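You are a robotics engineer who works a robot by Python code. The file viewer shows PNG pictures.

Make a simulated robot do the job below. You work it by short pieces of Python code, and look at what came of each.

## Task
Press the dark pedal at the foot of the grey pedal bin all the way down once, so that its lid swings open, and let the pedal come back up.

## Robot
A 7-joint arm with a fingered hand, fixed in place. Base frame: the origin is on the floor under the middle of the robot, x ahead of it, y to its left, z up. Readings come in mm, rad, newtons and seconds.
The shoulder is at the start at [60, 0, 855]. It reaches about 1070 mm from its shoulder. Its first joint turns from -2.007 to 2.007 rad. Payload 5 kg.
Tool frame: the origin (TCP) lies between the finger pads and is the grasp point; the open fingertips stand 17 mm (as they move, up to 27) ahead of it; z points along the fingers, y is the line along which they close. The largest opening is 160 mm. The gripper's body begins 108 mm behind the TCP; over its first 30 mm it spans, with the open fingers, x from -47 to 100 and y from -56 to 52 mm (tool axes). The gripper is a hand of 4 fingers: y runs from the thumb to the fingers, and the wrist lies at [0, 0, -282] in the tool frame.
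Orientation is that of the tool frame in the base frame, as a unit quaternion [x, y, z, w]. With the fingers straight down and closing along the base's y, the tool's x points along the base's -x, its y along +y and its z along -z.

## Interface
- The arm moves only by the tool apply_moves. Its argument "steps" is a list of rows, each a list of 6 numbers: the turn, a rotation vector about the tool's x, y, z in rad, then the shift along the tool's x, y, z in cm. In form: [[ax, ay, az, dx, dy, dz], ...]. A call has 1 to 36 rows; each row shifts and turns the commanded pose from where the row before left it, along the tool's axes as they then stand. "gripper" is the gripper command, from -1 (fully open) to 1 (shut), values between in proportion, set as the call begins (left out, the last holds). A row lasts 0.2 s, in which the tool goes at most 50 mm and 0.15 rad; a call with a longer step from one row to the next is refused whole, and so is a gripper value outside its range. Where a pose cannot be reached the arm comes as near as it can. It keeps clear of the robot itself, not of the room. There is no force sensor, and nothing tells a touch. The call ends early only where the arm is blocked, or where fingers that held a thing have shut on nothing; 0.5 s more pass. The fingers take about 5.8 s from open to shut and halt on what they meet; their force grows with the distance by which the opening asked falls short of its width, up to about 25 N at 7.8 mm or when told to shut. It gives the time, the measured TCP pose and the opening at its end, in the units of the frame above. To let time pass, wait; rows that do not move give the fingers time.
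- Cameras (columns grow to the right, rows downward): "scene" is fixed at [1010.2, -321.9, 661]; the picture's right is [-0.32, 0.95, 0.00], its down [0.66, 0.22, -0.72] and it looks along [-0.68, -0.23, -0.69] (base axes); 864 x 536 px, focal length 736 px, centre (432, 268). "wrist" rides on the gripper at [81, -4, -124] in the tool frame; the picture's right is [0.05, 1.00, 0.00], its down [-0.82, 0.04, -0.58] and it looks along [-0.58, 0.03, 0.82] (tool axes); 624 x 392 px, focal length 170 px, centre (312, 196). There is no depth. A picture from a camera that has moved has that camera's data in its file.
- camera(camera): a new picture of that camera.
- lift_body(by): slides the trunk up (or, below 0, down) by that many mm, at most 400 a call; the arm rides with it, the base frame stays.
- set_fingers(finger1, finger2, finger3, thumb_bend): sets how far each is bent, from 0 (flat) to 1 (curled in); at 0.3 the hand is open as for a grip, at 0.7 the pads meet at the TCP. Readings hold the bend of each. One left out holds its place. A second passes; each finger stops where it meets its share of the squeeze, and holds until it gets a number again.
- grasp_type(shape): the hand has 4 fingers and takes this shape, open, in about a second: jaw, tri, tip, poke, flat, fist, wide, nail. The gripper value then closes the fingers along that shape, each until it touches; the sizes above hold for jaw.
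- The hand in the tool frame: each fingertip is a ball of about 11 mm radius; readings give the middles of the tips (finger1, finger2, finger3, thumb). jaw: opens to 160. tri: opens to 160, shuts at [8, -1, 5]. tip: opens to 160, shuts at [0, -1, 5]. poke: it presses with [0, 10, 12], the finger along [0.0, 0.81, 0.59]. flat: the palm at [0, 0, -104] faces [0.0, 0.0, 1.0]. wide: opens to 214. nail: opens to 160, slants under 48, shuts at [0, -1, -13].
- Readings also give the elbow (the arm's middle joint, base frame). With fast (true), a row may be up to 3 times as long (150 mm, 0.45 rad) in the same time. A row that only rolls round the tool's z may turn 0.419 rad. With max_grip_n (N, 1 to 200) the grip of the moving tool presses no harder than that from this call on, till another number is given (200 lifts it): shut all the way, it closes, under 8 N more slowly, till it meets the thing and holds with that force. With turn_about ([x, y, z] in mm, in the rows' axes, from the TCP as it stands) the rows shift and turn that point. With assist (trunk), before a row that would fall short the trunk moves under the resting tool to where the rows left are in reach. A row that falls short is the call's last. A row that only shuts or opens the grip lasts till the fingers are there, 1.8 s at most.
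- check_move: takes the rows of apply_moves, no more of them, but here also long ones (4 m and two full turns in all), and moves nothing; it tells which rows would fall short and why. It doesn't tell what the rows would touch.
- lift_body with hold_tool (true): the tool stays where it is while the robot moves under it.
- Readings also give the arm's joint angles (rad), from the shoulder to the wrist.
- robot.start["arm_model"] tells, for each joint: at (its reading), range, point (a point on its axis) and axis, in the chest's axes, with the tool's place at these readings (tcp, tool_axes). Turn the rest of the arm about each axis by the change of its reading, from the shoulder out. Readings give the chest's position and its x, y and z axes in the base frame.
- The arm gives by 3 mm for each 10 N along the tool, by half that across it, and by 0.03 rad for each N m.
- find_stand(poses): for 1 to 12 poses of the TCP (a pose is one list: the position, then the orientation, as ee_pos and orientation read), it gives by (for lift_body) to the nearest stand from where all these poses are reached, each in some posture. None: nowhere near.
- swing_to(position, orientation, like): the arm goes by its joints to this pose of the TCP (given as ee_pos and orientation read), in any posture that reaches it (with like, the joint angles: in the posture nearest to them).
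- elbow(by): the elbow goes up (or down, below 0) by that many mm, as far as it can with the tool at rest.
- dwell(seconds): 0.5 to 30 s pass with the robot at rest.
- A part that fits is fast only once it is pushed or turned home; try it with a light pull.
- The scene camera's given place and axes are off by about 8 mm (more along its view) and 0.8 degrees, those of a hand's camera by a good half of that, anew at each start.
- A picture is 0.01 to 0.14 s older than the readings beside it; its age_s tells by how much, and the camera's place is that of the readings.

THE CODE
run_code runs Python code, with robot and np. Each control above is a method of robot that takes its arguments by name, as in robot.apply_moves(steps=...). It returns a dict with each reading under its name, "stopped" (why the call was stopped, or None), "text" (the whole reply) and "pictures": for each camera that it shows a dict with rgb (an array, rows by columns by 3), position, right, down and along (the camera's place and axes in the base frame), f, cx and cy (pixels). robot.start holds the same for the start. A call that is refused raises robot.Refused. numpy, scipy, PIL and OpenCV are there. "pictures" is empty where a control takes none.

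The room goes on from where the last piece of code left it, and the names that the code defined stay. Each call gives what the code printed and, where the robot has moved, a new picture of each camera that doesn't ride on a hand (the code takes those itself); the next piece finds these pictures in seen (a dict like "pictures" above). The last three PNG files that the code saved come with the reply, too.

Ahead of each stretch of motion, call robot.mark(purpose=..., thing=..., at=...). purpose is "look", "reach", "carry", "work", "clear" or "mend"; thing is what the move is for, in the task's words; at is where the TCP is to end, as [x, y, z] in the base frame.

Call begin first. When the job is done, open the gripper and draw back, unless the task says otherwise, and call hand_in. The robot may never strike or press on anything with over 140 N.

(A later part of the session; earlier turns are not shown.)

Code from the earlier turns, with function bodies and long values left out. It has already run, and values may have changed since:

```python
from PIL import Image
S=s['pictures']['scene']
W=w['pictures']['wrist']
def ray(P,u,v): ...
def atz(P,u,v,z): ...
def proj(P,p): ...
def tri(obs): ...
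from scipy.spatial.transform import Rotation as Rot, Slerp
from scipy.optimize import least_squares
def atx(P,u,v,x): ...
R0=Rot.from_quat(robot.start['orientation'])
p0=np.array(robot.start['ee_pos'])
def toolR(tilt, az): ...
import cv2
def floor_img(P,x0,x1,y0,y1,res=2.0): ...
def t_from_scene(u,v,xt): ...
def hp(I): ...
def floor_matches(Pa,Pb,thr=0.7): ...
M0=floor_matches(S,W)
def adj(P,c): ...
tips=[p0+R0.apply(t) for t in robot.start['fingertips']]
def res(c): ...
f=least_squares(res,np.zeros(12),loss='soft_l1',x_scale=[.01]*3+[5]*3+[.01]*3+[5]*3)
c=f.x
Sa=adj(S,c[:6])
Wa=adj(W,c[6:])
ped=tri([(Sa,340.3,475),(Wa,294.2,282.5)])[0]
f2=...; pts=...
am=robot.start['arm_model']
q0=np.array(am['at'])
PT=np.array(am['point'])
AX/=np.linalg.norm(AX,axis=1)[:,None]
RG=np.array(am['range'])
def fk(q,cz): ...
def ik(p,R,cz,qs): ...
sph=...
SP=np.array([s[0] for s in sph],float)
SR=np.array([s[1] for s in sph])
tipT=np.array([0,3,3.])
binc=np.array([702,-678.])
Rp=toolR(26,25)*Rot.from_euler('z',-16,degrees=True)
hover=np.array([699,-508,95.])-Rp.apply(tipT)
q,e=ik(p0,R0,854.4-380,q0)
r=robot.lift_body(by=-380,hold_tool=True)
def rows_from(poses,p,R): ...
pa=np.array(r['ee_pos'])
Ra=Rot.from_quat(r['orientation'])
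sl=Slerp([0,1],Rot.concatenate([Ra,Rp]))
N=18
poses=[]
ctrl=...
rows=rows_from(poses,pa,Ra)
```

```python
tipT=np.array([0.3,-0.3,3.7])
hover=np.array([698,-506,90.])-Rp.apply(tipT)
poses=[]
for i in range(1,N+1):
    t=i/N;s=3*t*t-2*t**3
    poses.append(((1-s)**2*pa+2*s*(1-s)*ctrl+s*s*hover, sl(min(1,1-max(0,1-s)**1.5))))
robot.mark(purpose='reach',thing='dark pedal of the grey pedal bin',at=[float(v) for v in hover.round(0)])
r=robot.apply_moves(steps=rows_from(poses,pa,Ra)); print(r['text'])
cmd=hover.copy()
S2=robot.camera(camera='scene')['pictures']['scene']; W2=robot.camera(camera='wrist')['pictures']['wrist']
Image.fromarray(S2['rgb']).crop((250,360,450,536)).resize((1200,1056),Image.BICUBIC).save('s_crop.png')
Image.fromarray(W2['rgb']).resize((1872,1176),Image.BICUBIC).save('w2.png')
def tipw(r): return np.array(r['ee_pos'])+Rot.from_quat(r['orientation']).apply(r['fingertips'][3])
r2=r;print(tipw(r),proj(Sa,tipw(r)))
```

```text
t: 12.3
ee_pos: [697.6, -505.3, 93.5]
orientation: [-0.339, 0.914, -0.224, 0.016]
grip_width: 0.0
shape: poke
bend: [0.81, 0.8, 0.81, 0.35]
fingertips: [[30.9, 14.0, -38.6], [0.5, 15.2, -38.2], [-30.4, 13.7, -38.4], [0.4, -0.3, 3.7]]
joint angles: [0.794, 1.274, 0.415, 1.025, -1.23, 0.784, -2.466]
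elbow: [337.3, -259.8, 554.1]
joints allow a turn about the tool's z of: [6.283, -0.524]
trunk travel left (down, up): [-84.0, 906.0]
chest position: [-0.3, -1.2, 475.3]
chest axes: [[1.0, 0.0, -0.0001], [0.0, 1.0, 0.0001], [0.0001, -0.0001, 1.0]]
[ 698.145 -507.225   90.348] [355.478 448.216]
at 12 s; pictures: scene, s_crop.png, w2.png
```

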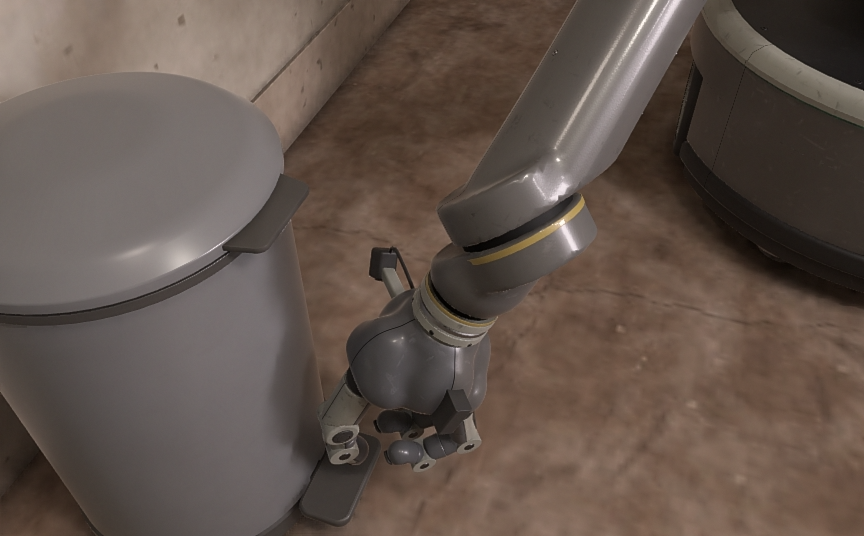

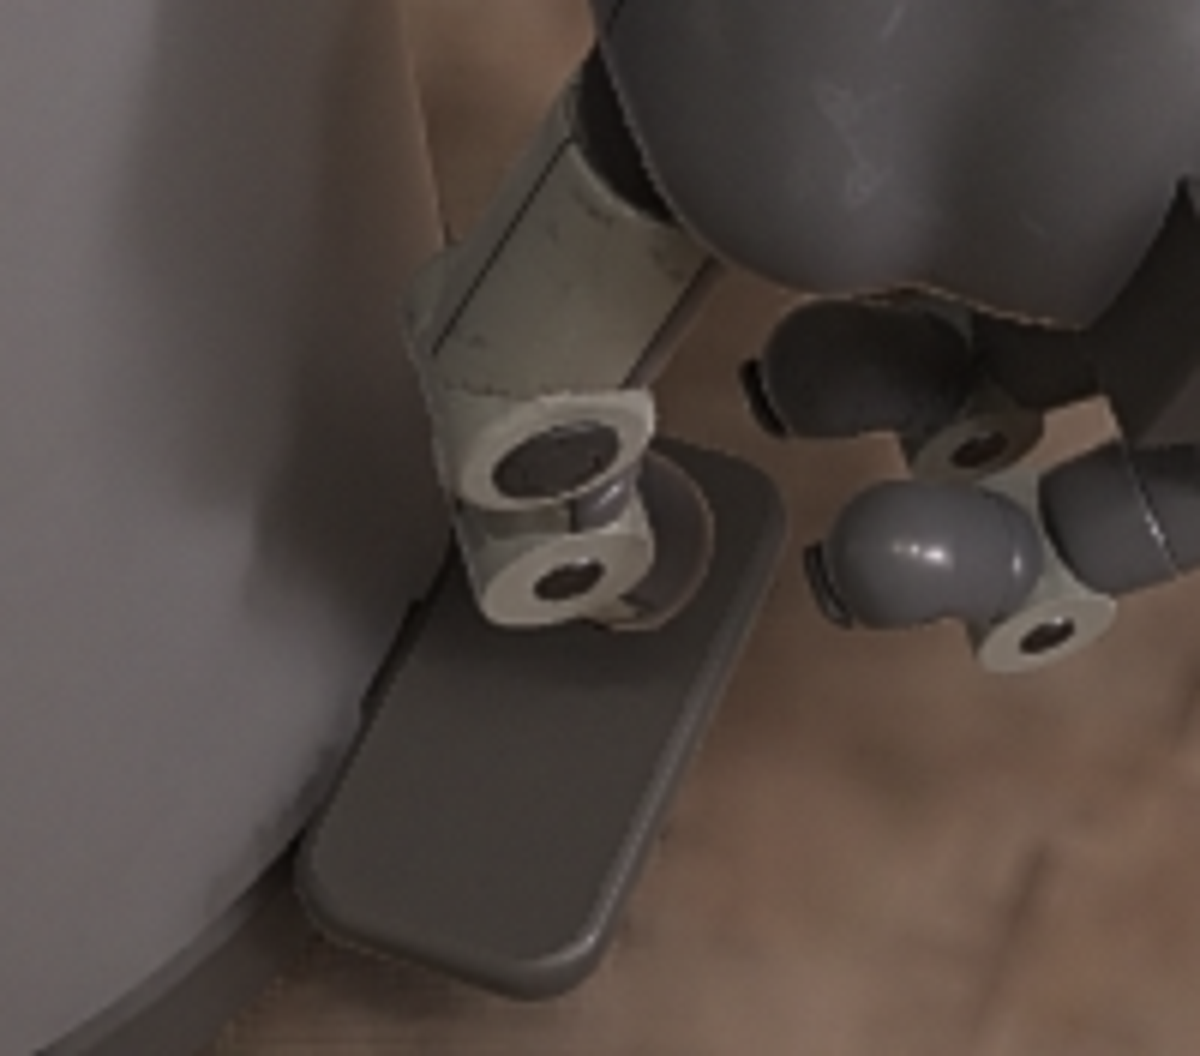

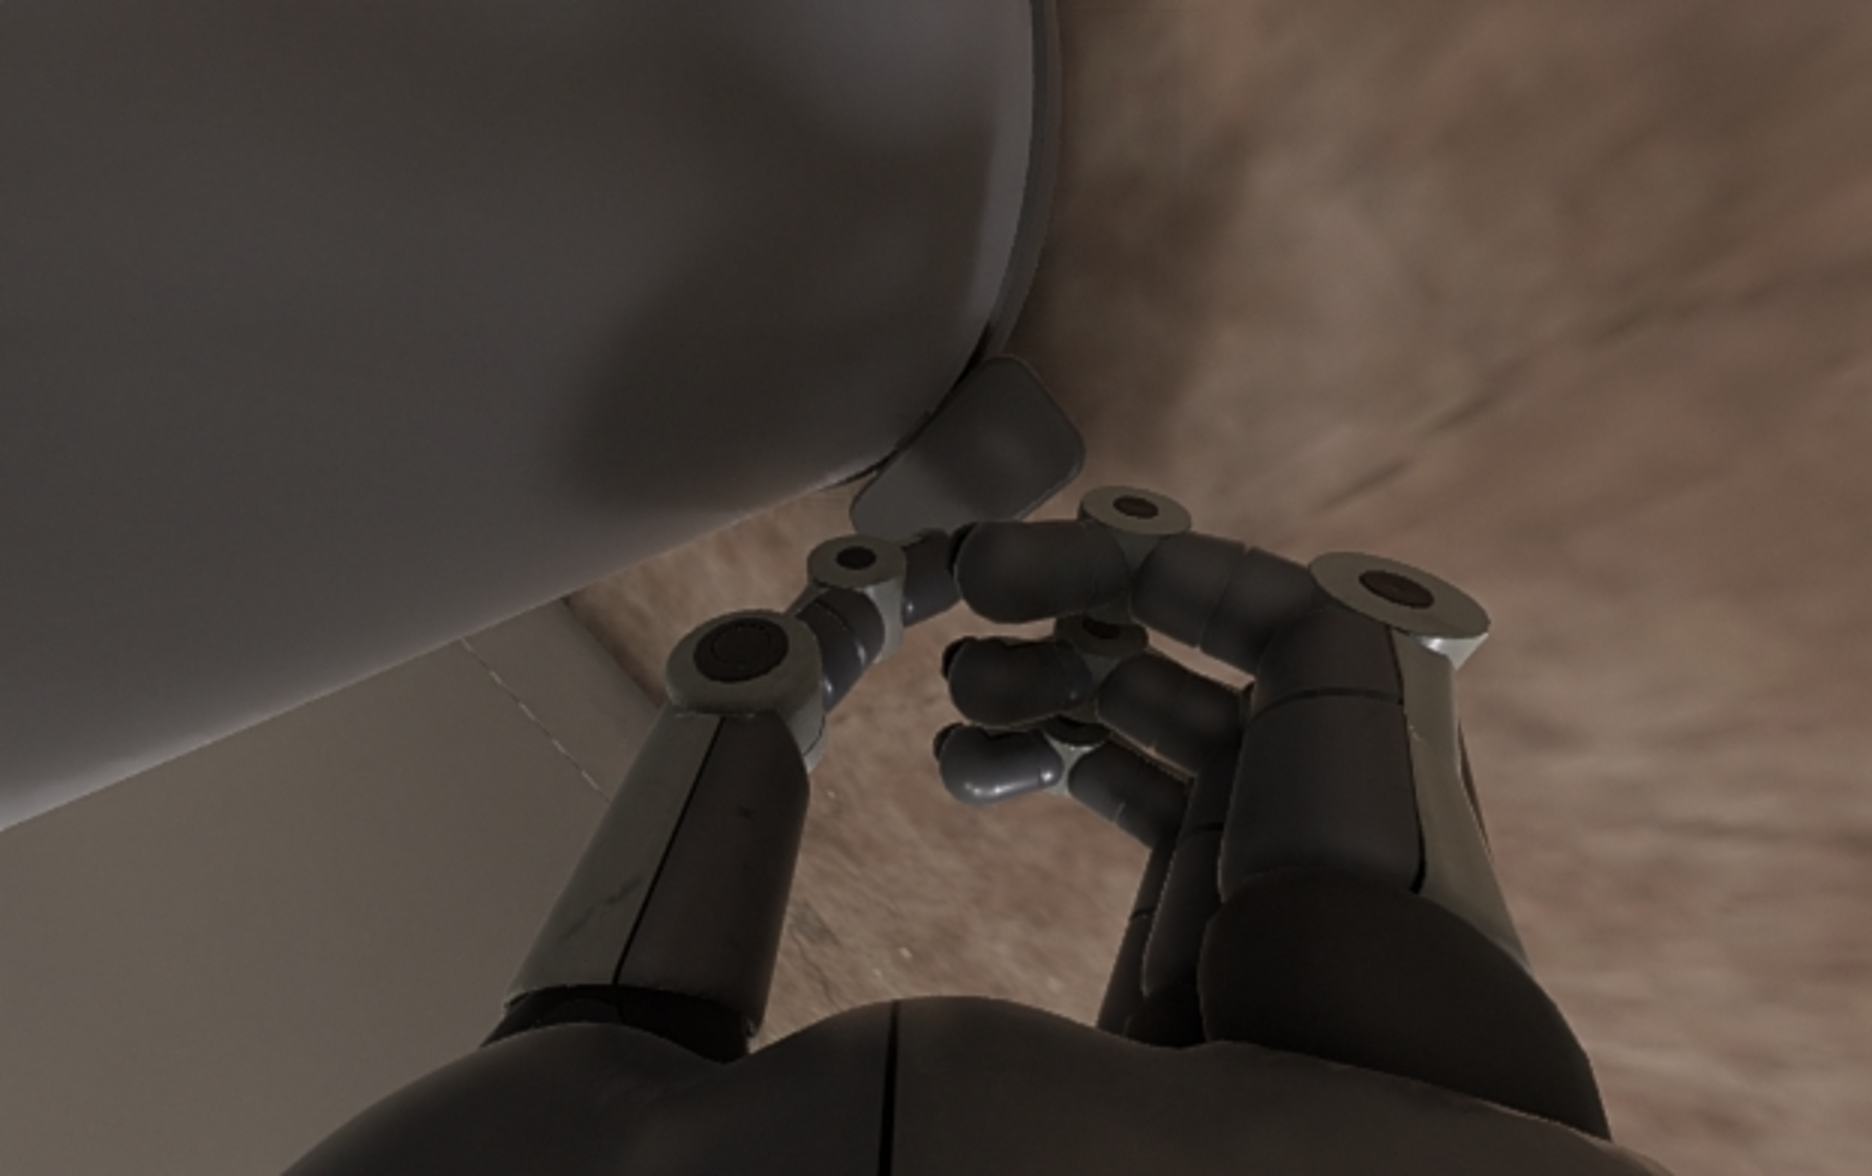

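```python
W2a=adj(W2,c[6:])
for z in (34,38,41,44,48):
    print(z,'wrist near edge',[atz(W2a,u/3,v/3,z)[:2].round(0) for u,v in [(1035,372),(1075,425)]],'outer',[atz(W2a,u/3,v/3,z)[:2].round(0) for u,v in [(1072,479),(1030,513)]],'inner',[atz(W2a,u/3,v/3,z)[:2].round(0) for u,v in [(975,372),(868,484)]])
    print('   scene near',[atz(Sa,250+u/6,380+v/6,z)[:2].round(0) for u,v in [(610,298),(745,340)]],'outer',[atz(Sa,250+u/6,380+v/6,z)[:2].round(0) for u,v in [(778,440),(608,815)]],'inner',[atz(Sa,250+u/6,380+v/6,z)[:2].round(0) for u,v in [(500,335),(305,712)]])
def overlay(P,Pa,box,k,zs,name):
    I=np.array(Image.fromarray(P['rgb']).crop(box).resize(((box[2]-box[0])*k,(box[3]-box[1])*k),Image.BICUBIC))
    I=np.clip(I*1.6,0,255).astype('u1')
    for z in zs:
        pts=np.array([(proj(Pa,[x,y,z])-box[:2])*k for x,y in [(653,-549),(653,-501),(748,-501),(748,-549)]]).astype('i4')
        cv2.polylines(I,[pts],True,(0,255,0),1)
    Image.fromarray(I).save(name)
overlay(W2,W2a,(250,90,400,210),8,[41],'w_ov.png')
```

```text
34 wrist near edge [array([ 654., -536.]), array([ 654., -514.])] outer [array([ 666., -500.]), array([ 686., -500.])] inner [array([ 669., -550.]), array([ 733., -550.])]
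   scene near [array([ 649., -537.]), array([ 649., -513.])] outer [array([ 665., -501.]), array([ 733., -501.])] inner [array([ 661., -552.]), array([ 733., -552.])]
38 wrist near edge [array([ 653., -535.]), array([ 653., -514.])] outer [array([ 665., -500.]), array([ 684., -500.])] inner [array([ 668., -549.]), array([ 731., -550.])]
   scene near [array([ 651., -536.]), array([ 652., -512.])] outer [array([ 667., -500.]), array([ 735., -500.])] inner [array([ 664., -550.]), array([ 735., -551.])]
41 wrist near edge [array([ 652., -535.]), array([ 653., -514.])] outer [array([ 664., -501.]), array([ 683., -500.])] inner [array([ 667., -549.]), array([ 729., -549.])]
   scene near [array([ 653., -535.]), array([ 653., -511.])] outer [array([ 669., -499.]), array([ 736., -499.])] inner [array([ 665., -549.]), array([ 736., -550.])]
44 wrist near edge [array([ 652., -534.]), array([ 652., -514.])] outer [array([ 663., -501.]), array([ 682., -500.])] inner [array([ 666., -548.]), array([ 727., -548.])]
   scene near [array([ 655., -534.]), array([ 655., -510.])] outer [array([ 671., -498.]), array([ 738., -498.])] inner [array([ 667., -548.]), array([ 737., -548.])]
48 wrist near edge [array([ 651., -534.]), array([ 651., -514.])] outer [array([ 662., -501.]), array([ 680., -501.])] inner [array([ 665., -547.]), array([ 724., -547.])]
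   scene near [array([ 657., -533.]), array([ 657., -509.])] outer [array([ 673., -497.]), array([ 740., -497.])] inner [array([ 669., -547.]), array([ 739., -547.])]
at 12 s; pictures: w_ov.png
```

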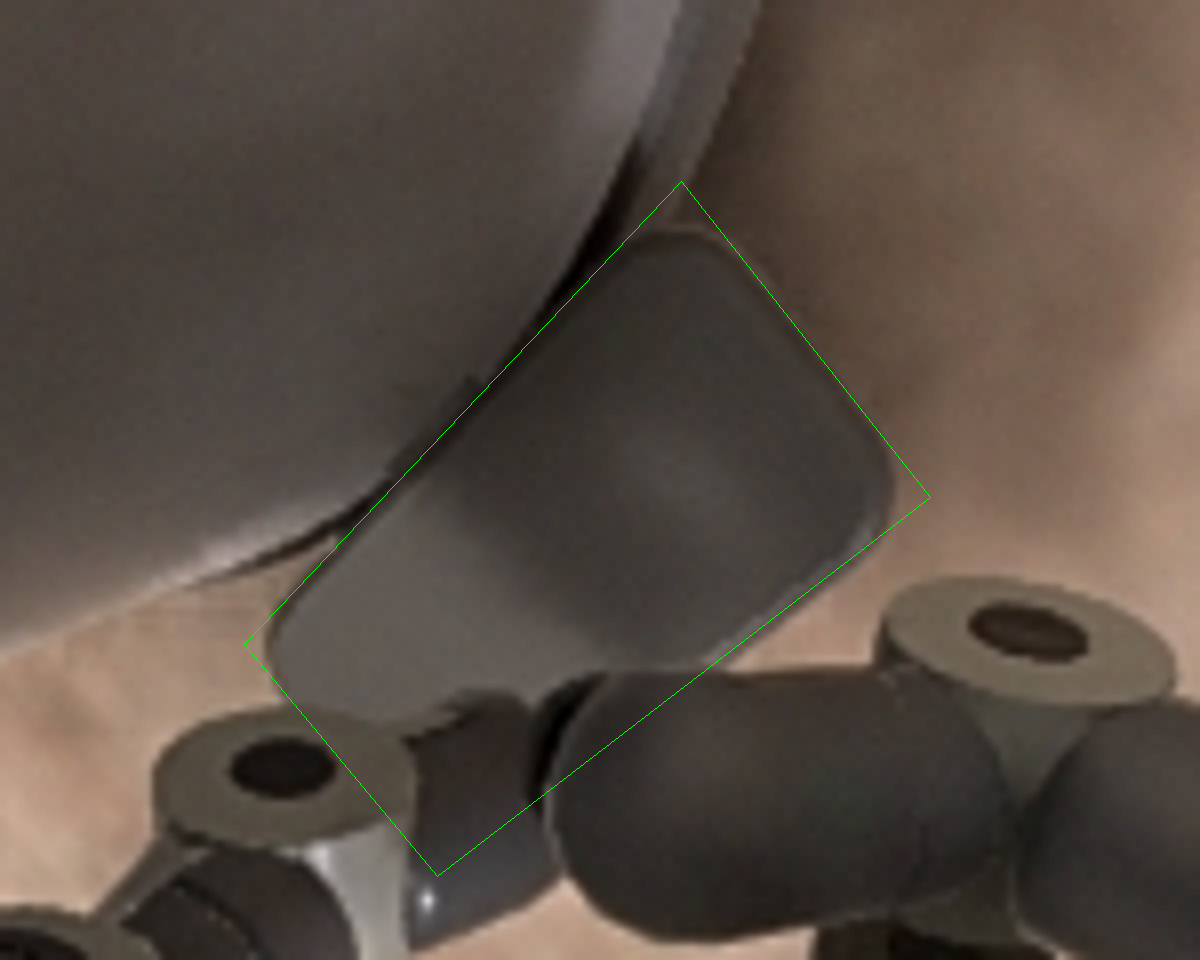

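```python
def go_tips(tl):
    global cmd
    ps=[(np.array(t,float)-Rp.apply(tipT),Rp) for t in tl]
    r=robot.apply_moves(steps=rows_from(ps,cmd,Rp)); cmd=ps[-1][0]
    print(r['text']); print('cmd',cmd,'err',np.array(r['ee_pos'])-cmd,'tip',tipw(r)); return r
def look():
    s=robot.camera(camera='scene')['pictures']['scene']; w=robot.camera(camera='wrist')['pictures']['wrist']
    overlay(s,Sa,(250,380,450,536),6,[41],'s_ov.png'); overlay(w,adj(w,c[6:]),(200,100,420,280),6,[41],'w_ov.png'); return s,w
robot.mark(purpose='work',thing='dark pedal of the grey pedal bin',at=[700,-513,40])
r3=go_tips([(699,-510,80),(700,-514,67),(700,-515,58),(700,-515,53),(700,-515,49),(700,-515,45),(700,-515,41),(700,-515,37)])
S3,W3=look()
```

```text
t: 14.4
ee_pos: [700.4, -514.9, 47.3]
orientation: [-0.339, 0.913, -0.227, 0.017]
grip_width: 0.0
shape: poke
bend: [0.81, 0.8, 0.81, 0.35]
fingertips: [[30.9, 14.0, -38.6], [0.5, 15.2, -38.2], [-30.4, 13.7, -38.4], [0.0, 1.1, 4.4]]
joint angles: [0.78, 1.388, 0.4, 0.916, -1.225, 0.749, -2.475]
elbow: [346.9, -260.5, 508.1]
joints allow a turn about the tool's z of: [6.283, -0.524]
trunk travel left (down, up): [-84.0, 906.0]
chest position: [-0.6, -0.9, 475.2]
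chest axes: [[1.0, -0.0001, 0.0007], [0.0001, 1.0, -0.0005], [-0.0007, 0.0005, 1.0]]
cmd [ 699.36  -513.141   40.163] err [ 1.04  -1.759  7.137] tip [ 700.541 -515.939   42.887]
at 15 s; pictures: scene, s_ov.png, w_ov.png
```

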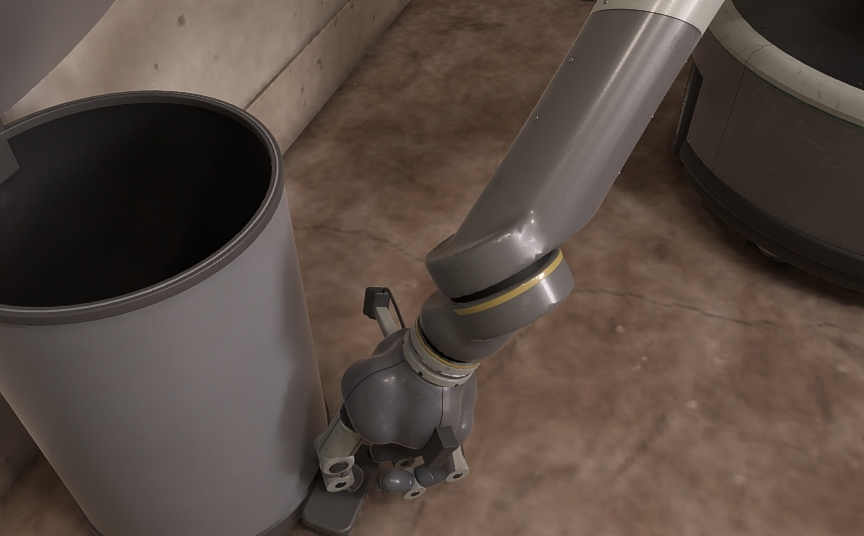

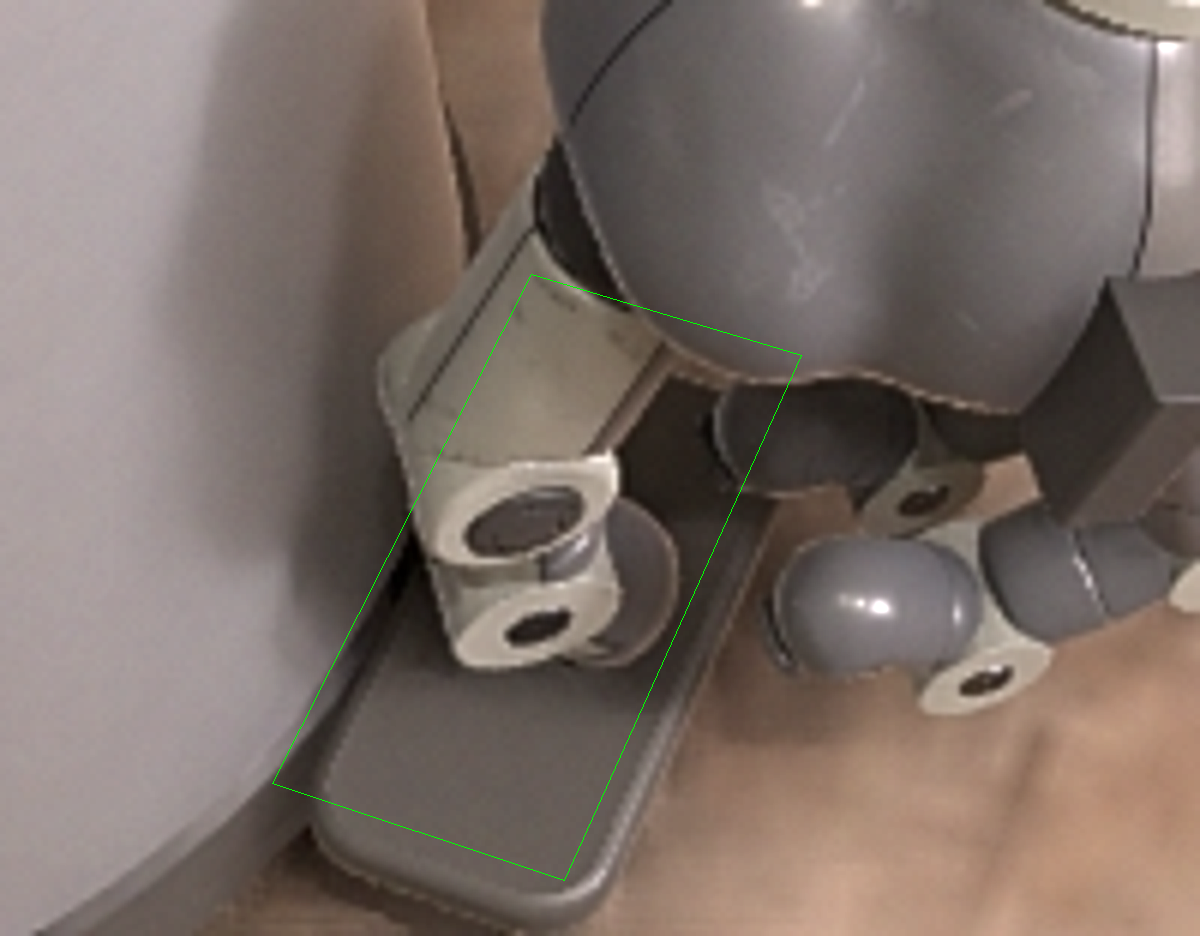

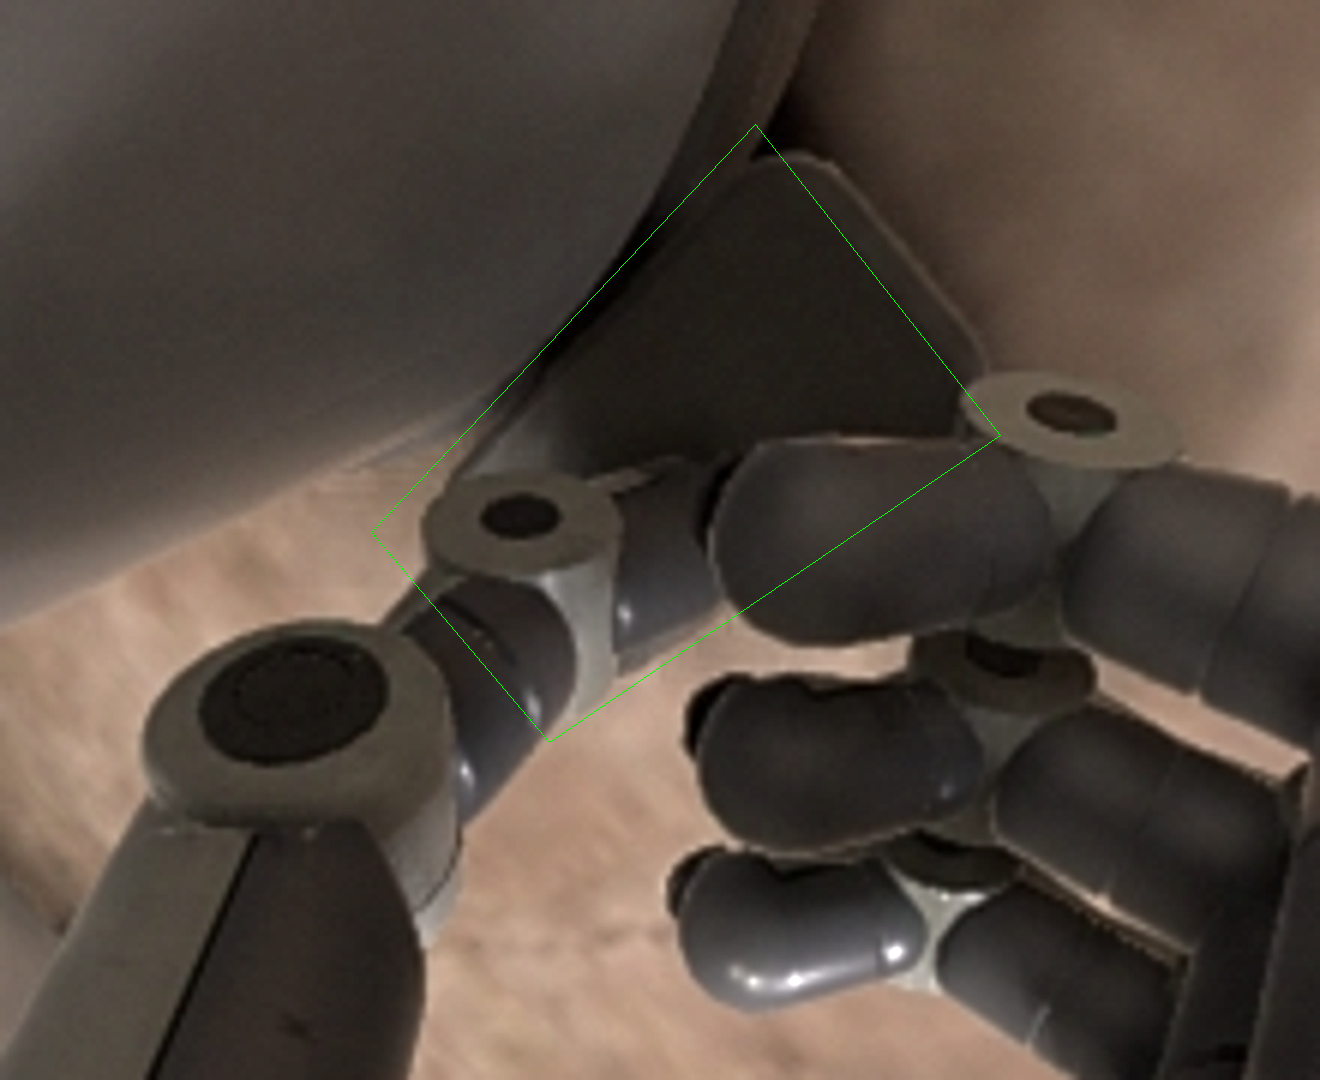

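```python
S3b=robot.camera(camera='scene')['pictures']['scene']
I=np.array(Image.fromarray(S3b['rgb']).crop((0,0,320,340)).resize((960,1020),Image.BICUBIC))
th=np.linspace(0,2*np.pi,200)
for a,col in [(0,(255,255,255)),(30,(255,0,0)),(40,(255,255,0)),(50,(0,255,0)),(60,(0,255,255)),(70,(0,0,255)),(80,(255,0,255))]:
    L=np.stack([129*np.cos(th),133+129*np.sin(th),0*th],1); L=Rot.from_euler('x',a,degrees=True).apply(L)+[700.5,-807,354]
    cv2.polylines(I,[np.array([proj(Sa,p)*3 for p in L]).astype('i4')],True,col,1)
Image.fromarray(I).save('lid.png')
print(atx(Sa,250+585/6,380+822/6,744),atx(Sa,250+596/6,380+885/6,744))
```

```text
[ 744.    -498.376   53.317] [ 744.    -498.438   33.553]
at 15 s; pictures: lid.png
```

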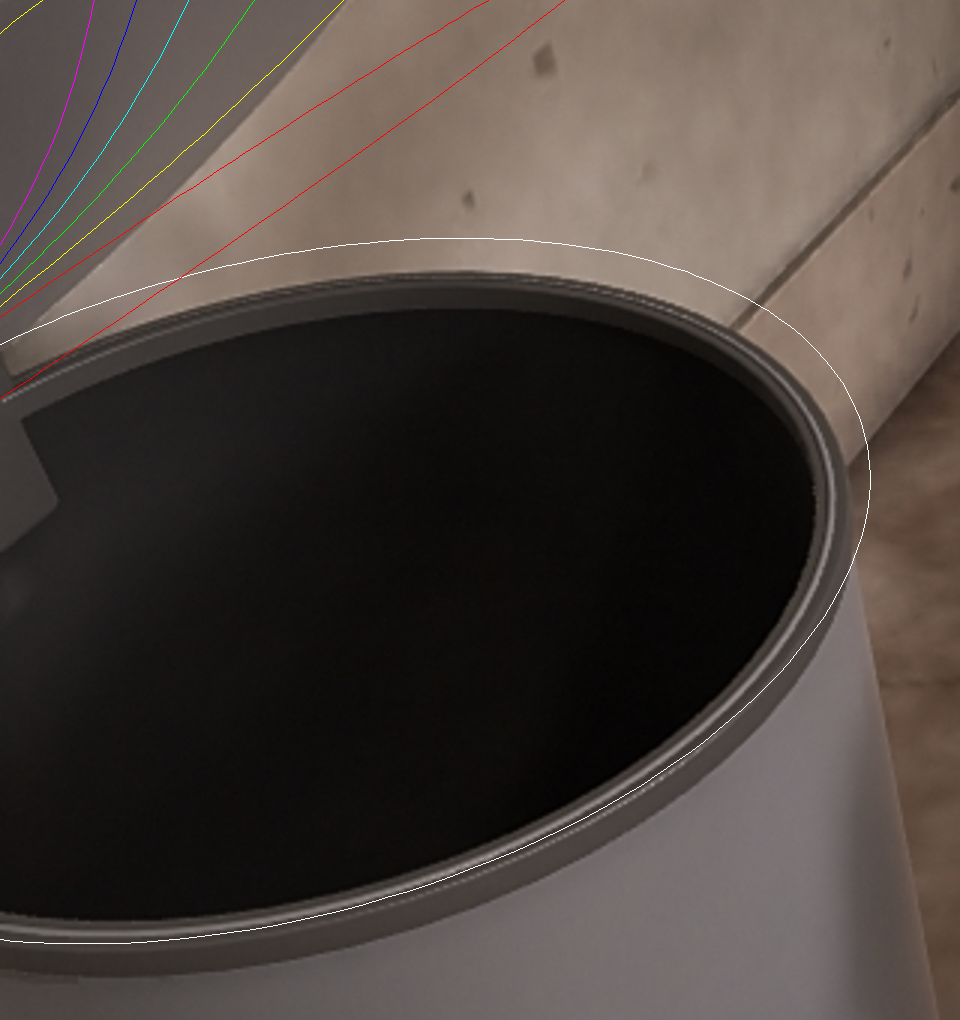

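```python
robot.mark(purpose='work',thing='dark pedal of the grey pedal bin',at=[700,-513,26])
r4=go_tips([(700,-515,33),(700,-515,29),(700,-515,26),(700,-515,23)])
S4,W4=look()
```

```text
t: 16.2
ee_pos: [700.5, -514.9, 33.9]
orientation: [-0.338, 0.913, -0.226, 0.017]
grip_width: 0.0
shape: poke
bend: [0.81, 0.8, 0.81, 0.35]
fingertips: [[30.9, 14.0, -38.6], [0.5, 15.2, -38.2], [-30.4, 13.7, -38.4], [-0.8, 0.5, 4.8]]
joint angles: [0.773, 1.414, 0.393, 0.894, -1.225, 0.738, -2.468]
elbow: [349.1, -259.4, 500.7]
joints allow a turn about the tool's z of: [6.283, -0.524]
trunk travel left (down, up): [-84.0, 906.0]
chest position: [-0.7, -0.9, 475.4]
chest axes: [[1.0, -0.0002, 0.001], [0.0002, 1.0, -0.0007], [-0.001, 0.0007, 1.0]]
cmd [ 699.36  -513.141   26.163] err [ 1.14  -1.759  7.737] tip [ 701.695 -515.992   29.284]
at 16 s; pictures: scene, s_ov.png, w_ov.png
```

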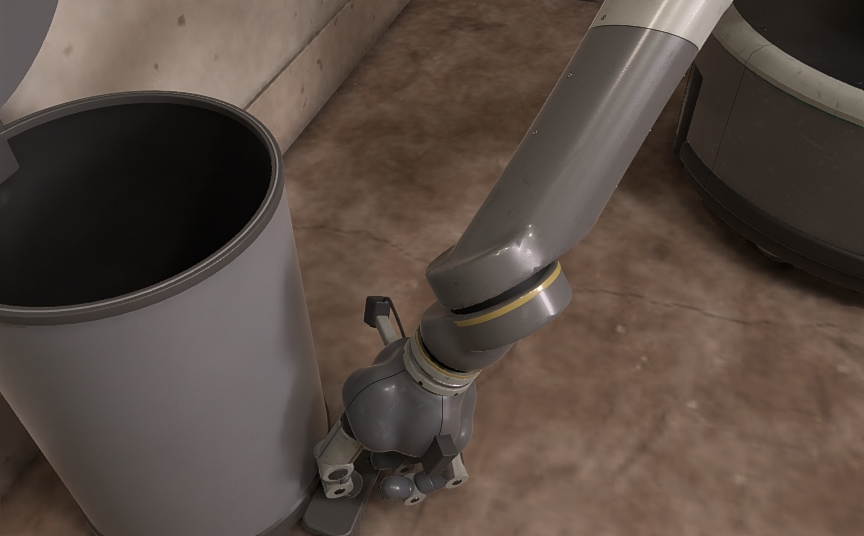

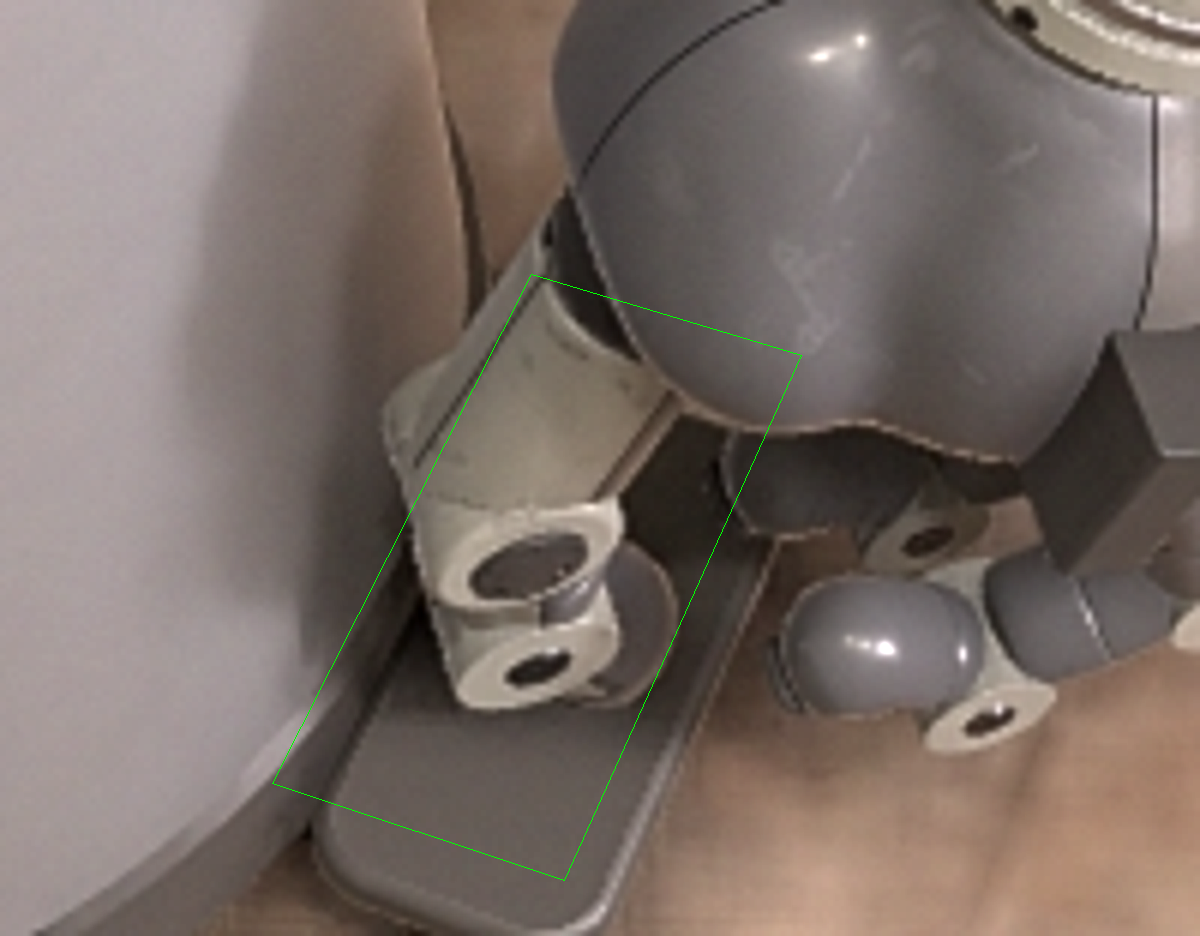

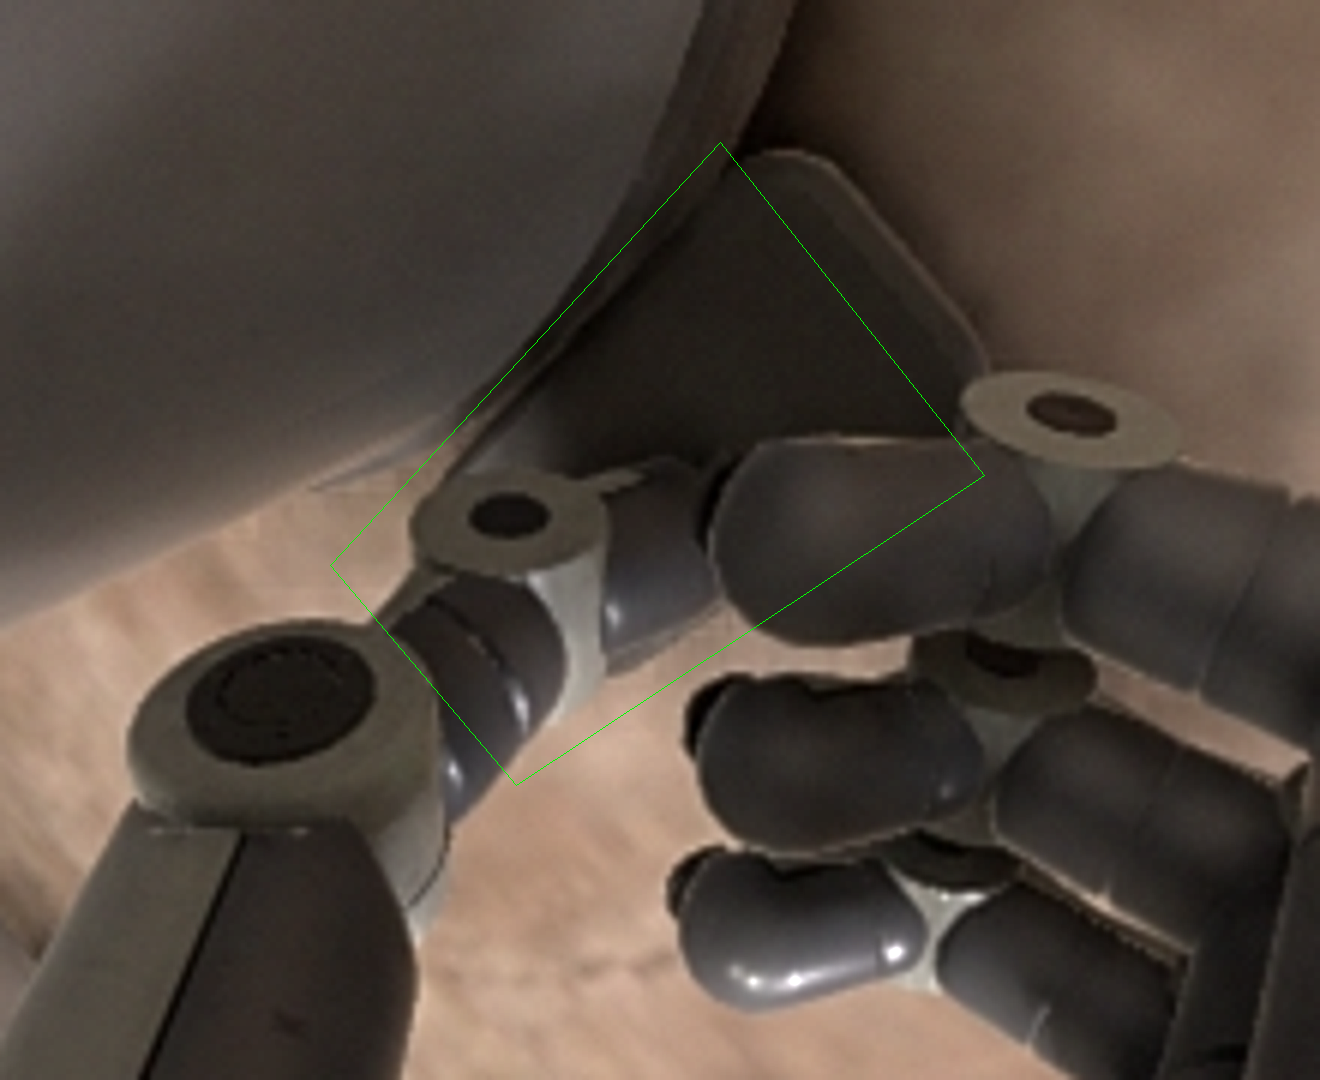

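```python
robot.mark(purpose='work',thing='dark pedal of the grey pedal bin',at=[700,-513,19])
r5=go_tips([(700,-515,20.5),(700,-515,18),(700,-515,16)])
S5,W5=look()
Image.fromarray(np.hstack([S4['rgb'][:200,:200],S5['rgb'][:200,:200]])).resize((1200,600),Image.BICUBIC).save('lid.png')
```

```text
t: 17.2
ee_pos: [700.6, -516.7, 33.9]
orientation: [-0.338, 0.912, -0.229, 0.018]
grip_width: 0.0
shape: poke
bend: [0.81, 0.8, 0.81, 0.35]
fingertips: [[30.9, 14.0, -38.6], [0.5, 15.2, -38.2], [-30.4, 13.7, -38.4], [-0.3, 1.6, 3.3]]
joint angles: [0.771, 1.417, 0.391, 0.89, -1.225, 0.733, -2.464]
elbow: [347.8, -259.9, 501.2]
joints allow a turn about the tool's z of: [6.283, -0.524]
trunk travel left (down, up): [-84.0, 906.0]
chest position: [-0.6, 0.6, 476.0]
chest axes: [[1.0, -0.0001, 0.0016], [0.0001, 1.0, -0.0012], [-0.0016, 0.0012, 1.0]]
cmd [ 699.36  -513.141   19.163] err [ 1.24  -3.559 14.737] tip [ 700.477 -516.786   30.223]
at 17 s; pictures: scene, s_ov.png, w_ov.png, lid.png
```

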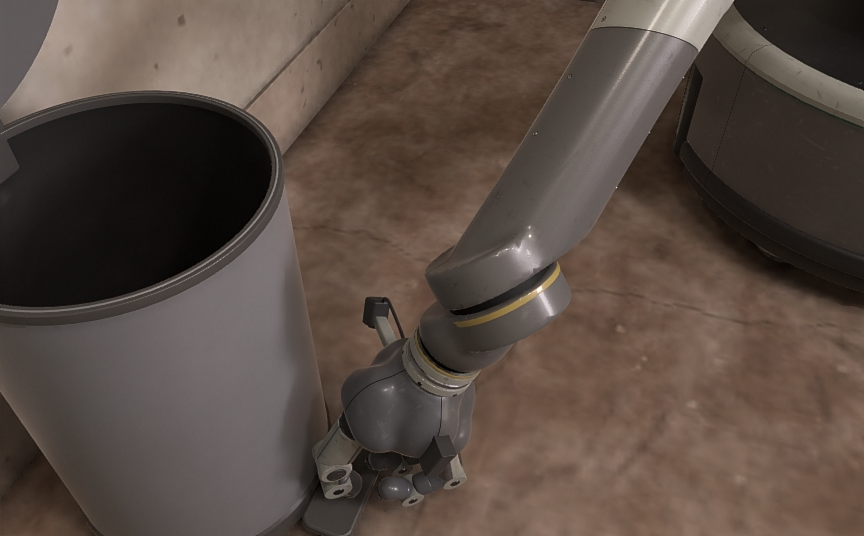

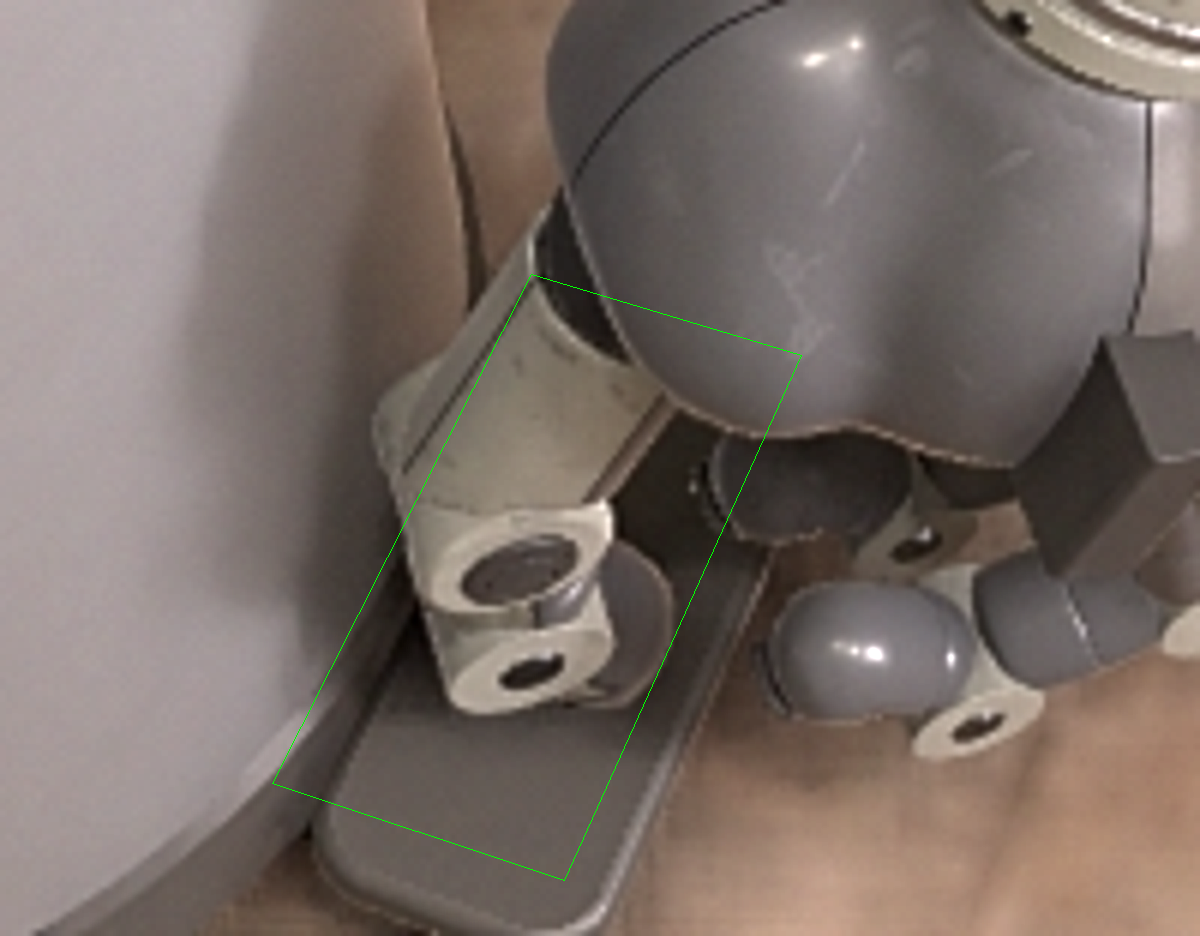

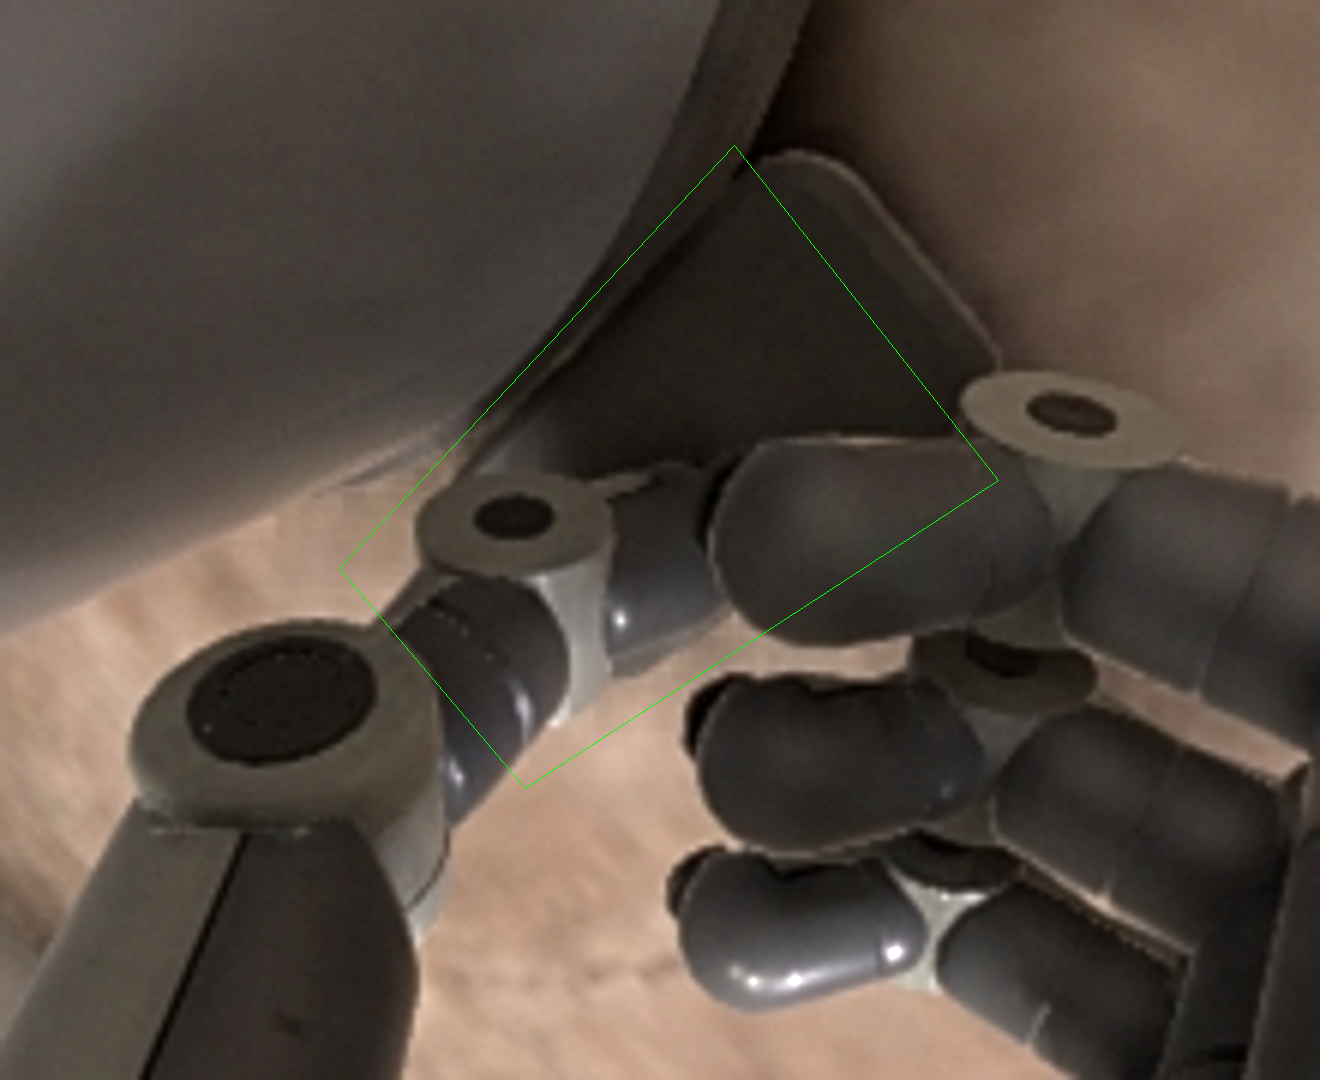

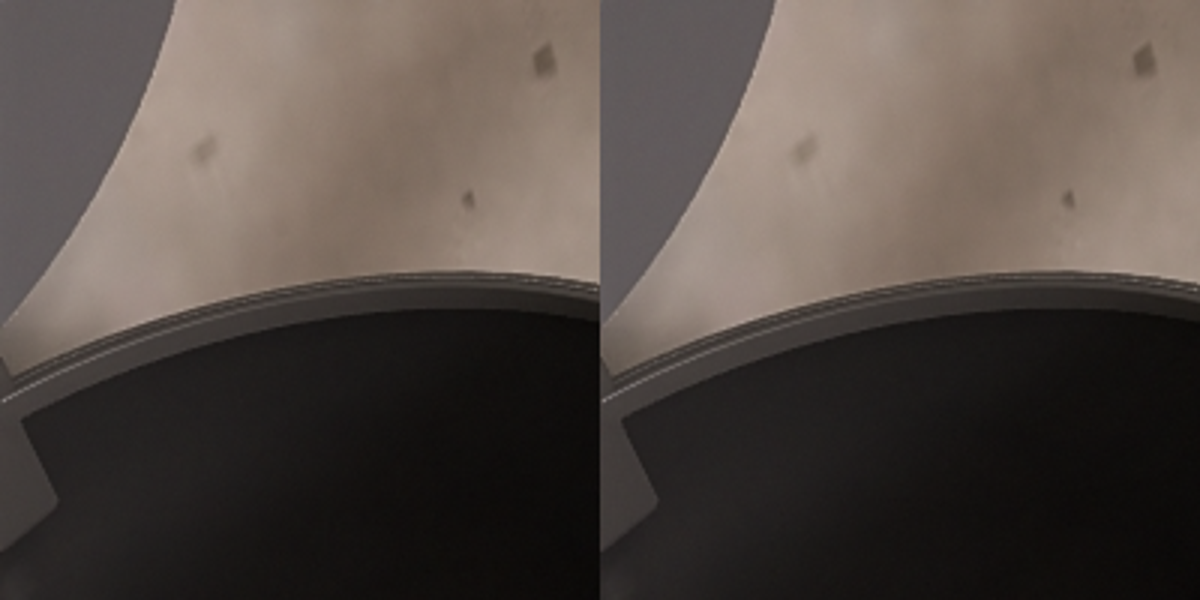

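```python
tl=[(700,-515,23),(700,-515,30),(700,-515,37),(700,-515,44),(700,-515,51),(700,-514,60),(697,-509,78),(686,-496,103),(664,-477,130),(634,-456,156),(603,-436,177),(577,-420,192),(564,-412,198),(560,-410,200)]
robot.mark(purpose='clear',thing='dark pedal of the grey pedal bin',at=[559,-408,203])
print(robot.check_move(steps=rows_from([(np.array(t,float)-Rp.apply(tipT),Rp) for t in tl],cmd,Rp))['text'])
r6=go_tips(tl)
if r6['stopped'] is None and np.linalg.norm(np.array(r6['ee_pos'])-cmd)<15:
    print(robot.grasp_type(shape='jaw')['text'])
S6=robot.camera(camera='scene')['pictures']['scene']
overlay(S6,Sa,(250,380,450,536),6,[41],'s_ov.png')
Image.fromarray(np.clip(abs(S6['rgb'].astype(int)-S['rgb'])*4,0,255).astype('u1')).save('diff.png')
```

```text
every row is in reach
fingertips at the last pose, as now bent (base frame): [[521.0, -402.0, 236.0], [544.0, -383.0, 232.0], [567.0, -364.0, 229.0], [560.0, -409.0, 200.0]]
t: 20.4
ee_pos: [558.8, -407.9, 203.1]
orientation: [-0.339, 0.913, -0.225, 0.016]
grip_width: 0.0
shape: poke
bend: [0.81, 0.8, 0.81, 0.35]
fingertips: [[30.9, 14.0, -38.6], [0.5, 15.2, -38.2], [-30.4, 13.7, -38.4], [-0.4, 0.2, 3.7]]
joint angles: [0.888, 0.716, 0.382, 1.834, -1.339, 0.576, -2.028]
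elbow: [249.7, -207.0, 739.6]
joints allow a turn about the tool's z of: [6.283, -1.047]
trunk travel left (down, up): [-84.0, 906.0]
chest position: [0.4, -0.4, 474.5]
chest axes: [[1.0, 0.0, 0.0], [0.0, 1.0, 0.0001], [0.0, -0.0001, 1.0]]
cmd [ 559.36  -408.141  203.163] err [-0.56   0.241 -0.063] tip [ 559.658 -408.997  199.643]
t: 21.3
ee_pos: [559.1, -408.0, 202.8]
orientation: [-0.339, 0.914, -0.224, 0.015]
grip_width: 159.4
shape: jaw
bend: [0.31, 0.31, 0.31, 0.29]
fingertips: [[29.7, 89.2, 6.8], [-0.2, 89.1, 6.8], [-29.9, 89.2, 7.2], [-0.5, -87.8, 8.3]]
joint angles: [0.888, 0.717, 0.384, 1.833, -1.337, 0.578, -2.032]
elbow: [248.9, -208.2, 742.1]
trunk travel left (down, up): [-84.0, 906.0]
chest position: [0.4, -0.4, 474.5]
chest axes: [[1.0, 0.0, -0.0001], [0.0, 1.0, 0.0001], [0.0001, -0.0001, 1.0]]
at 21 s; pictures: scene, s_ov.png, diff.png
```

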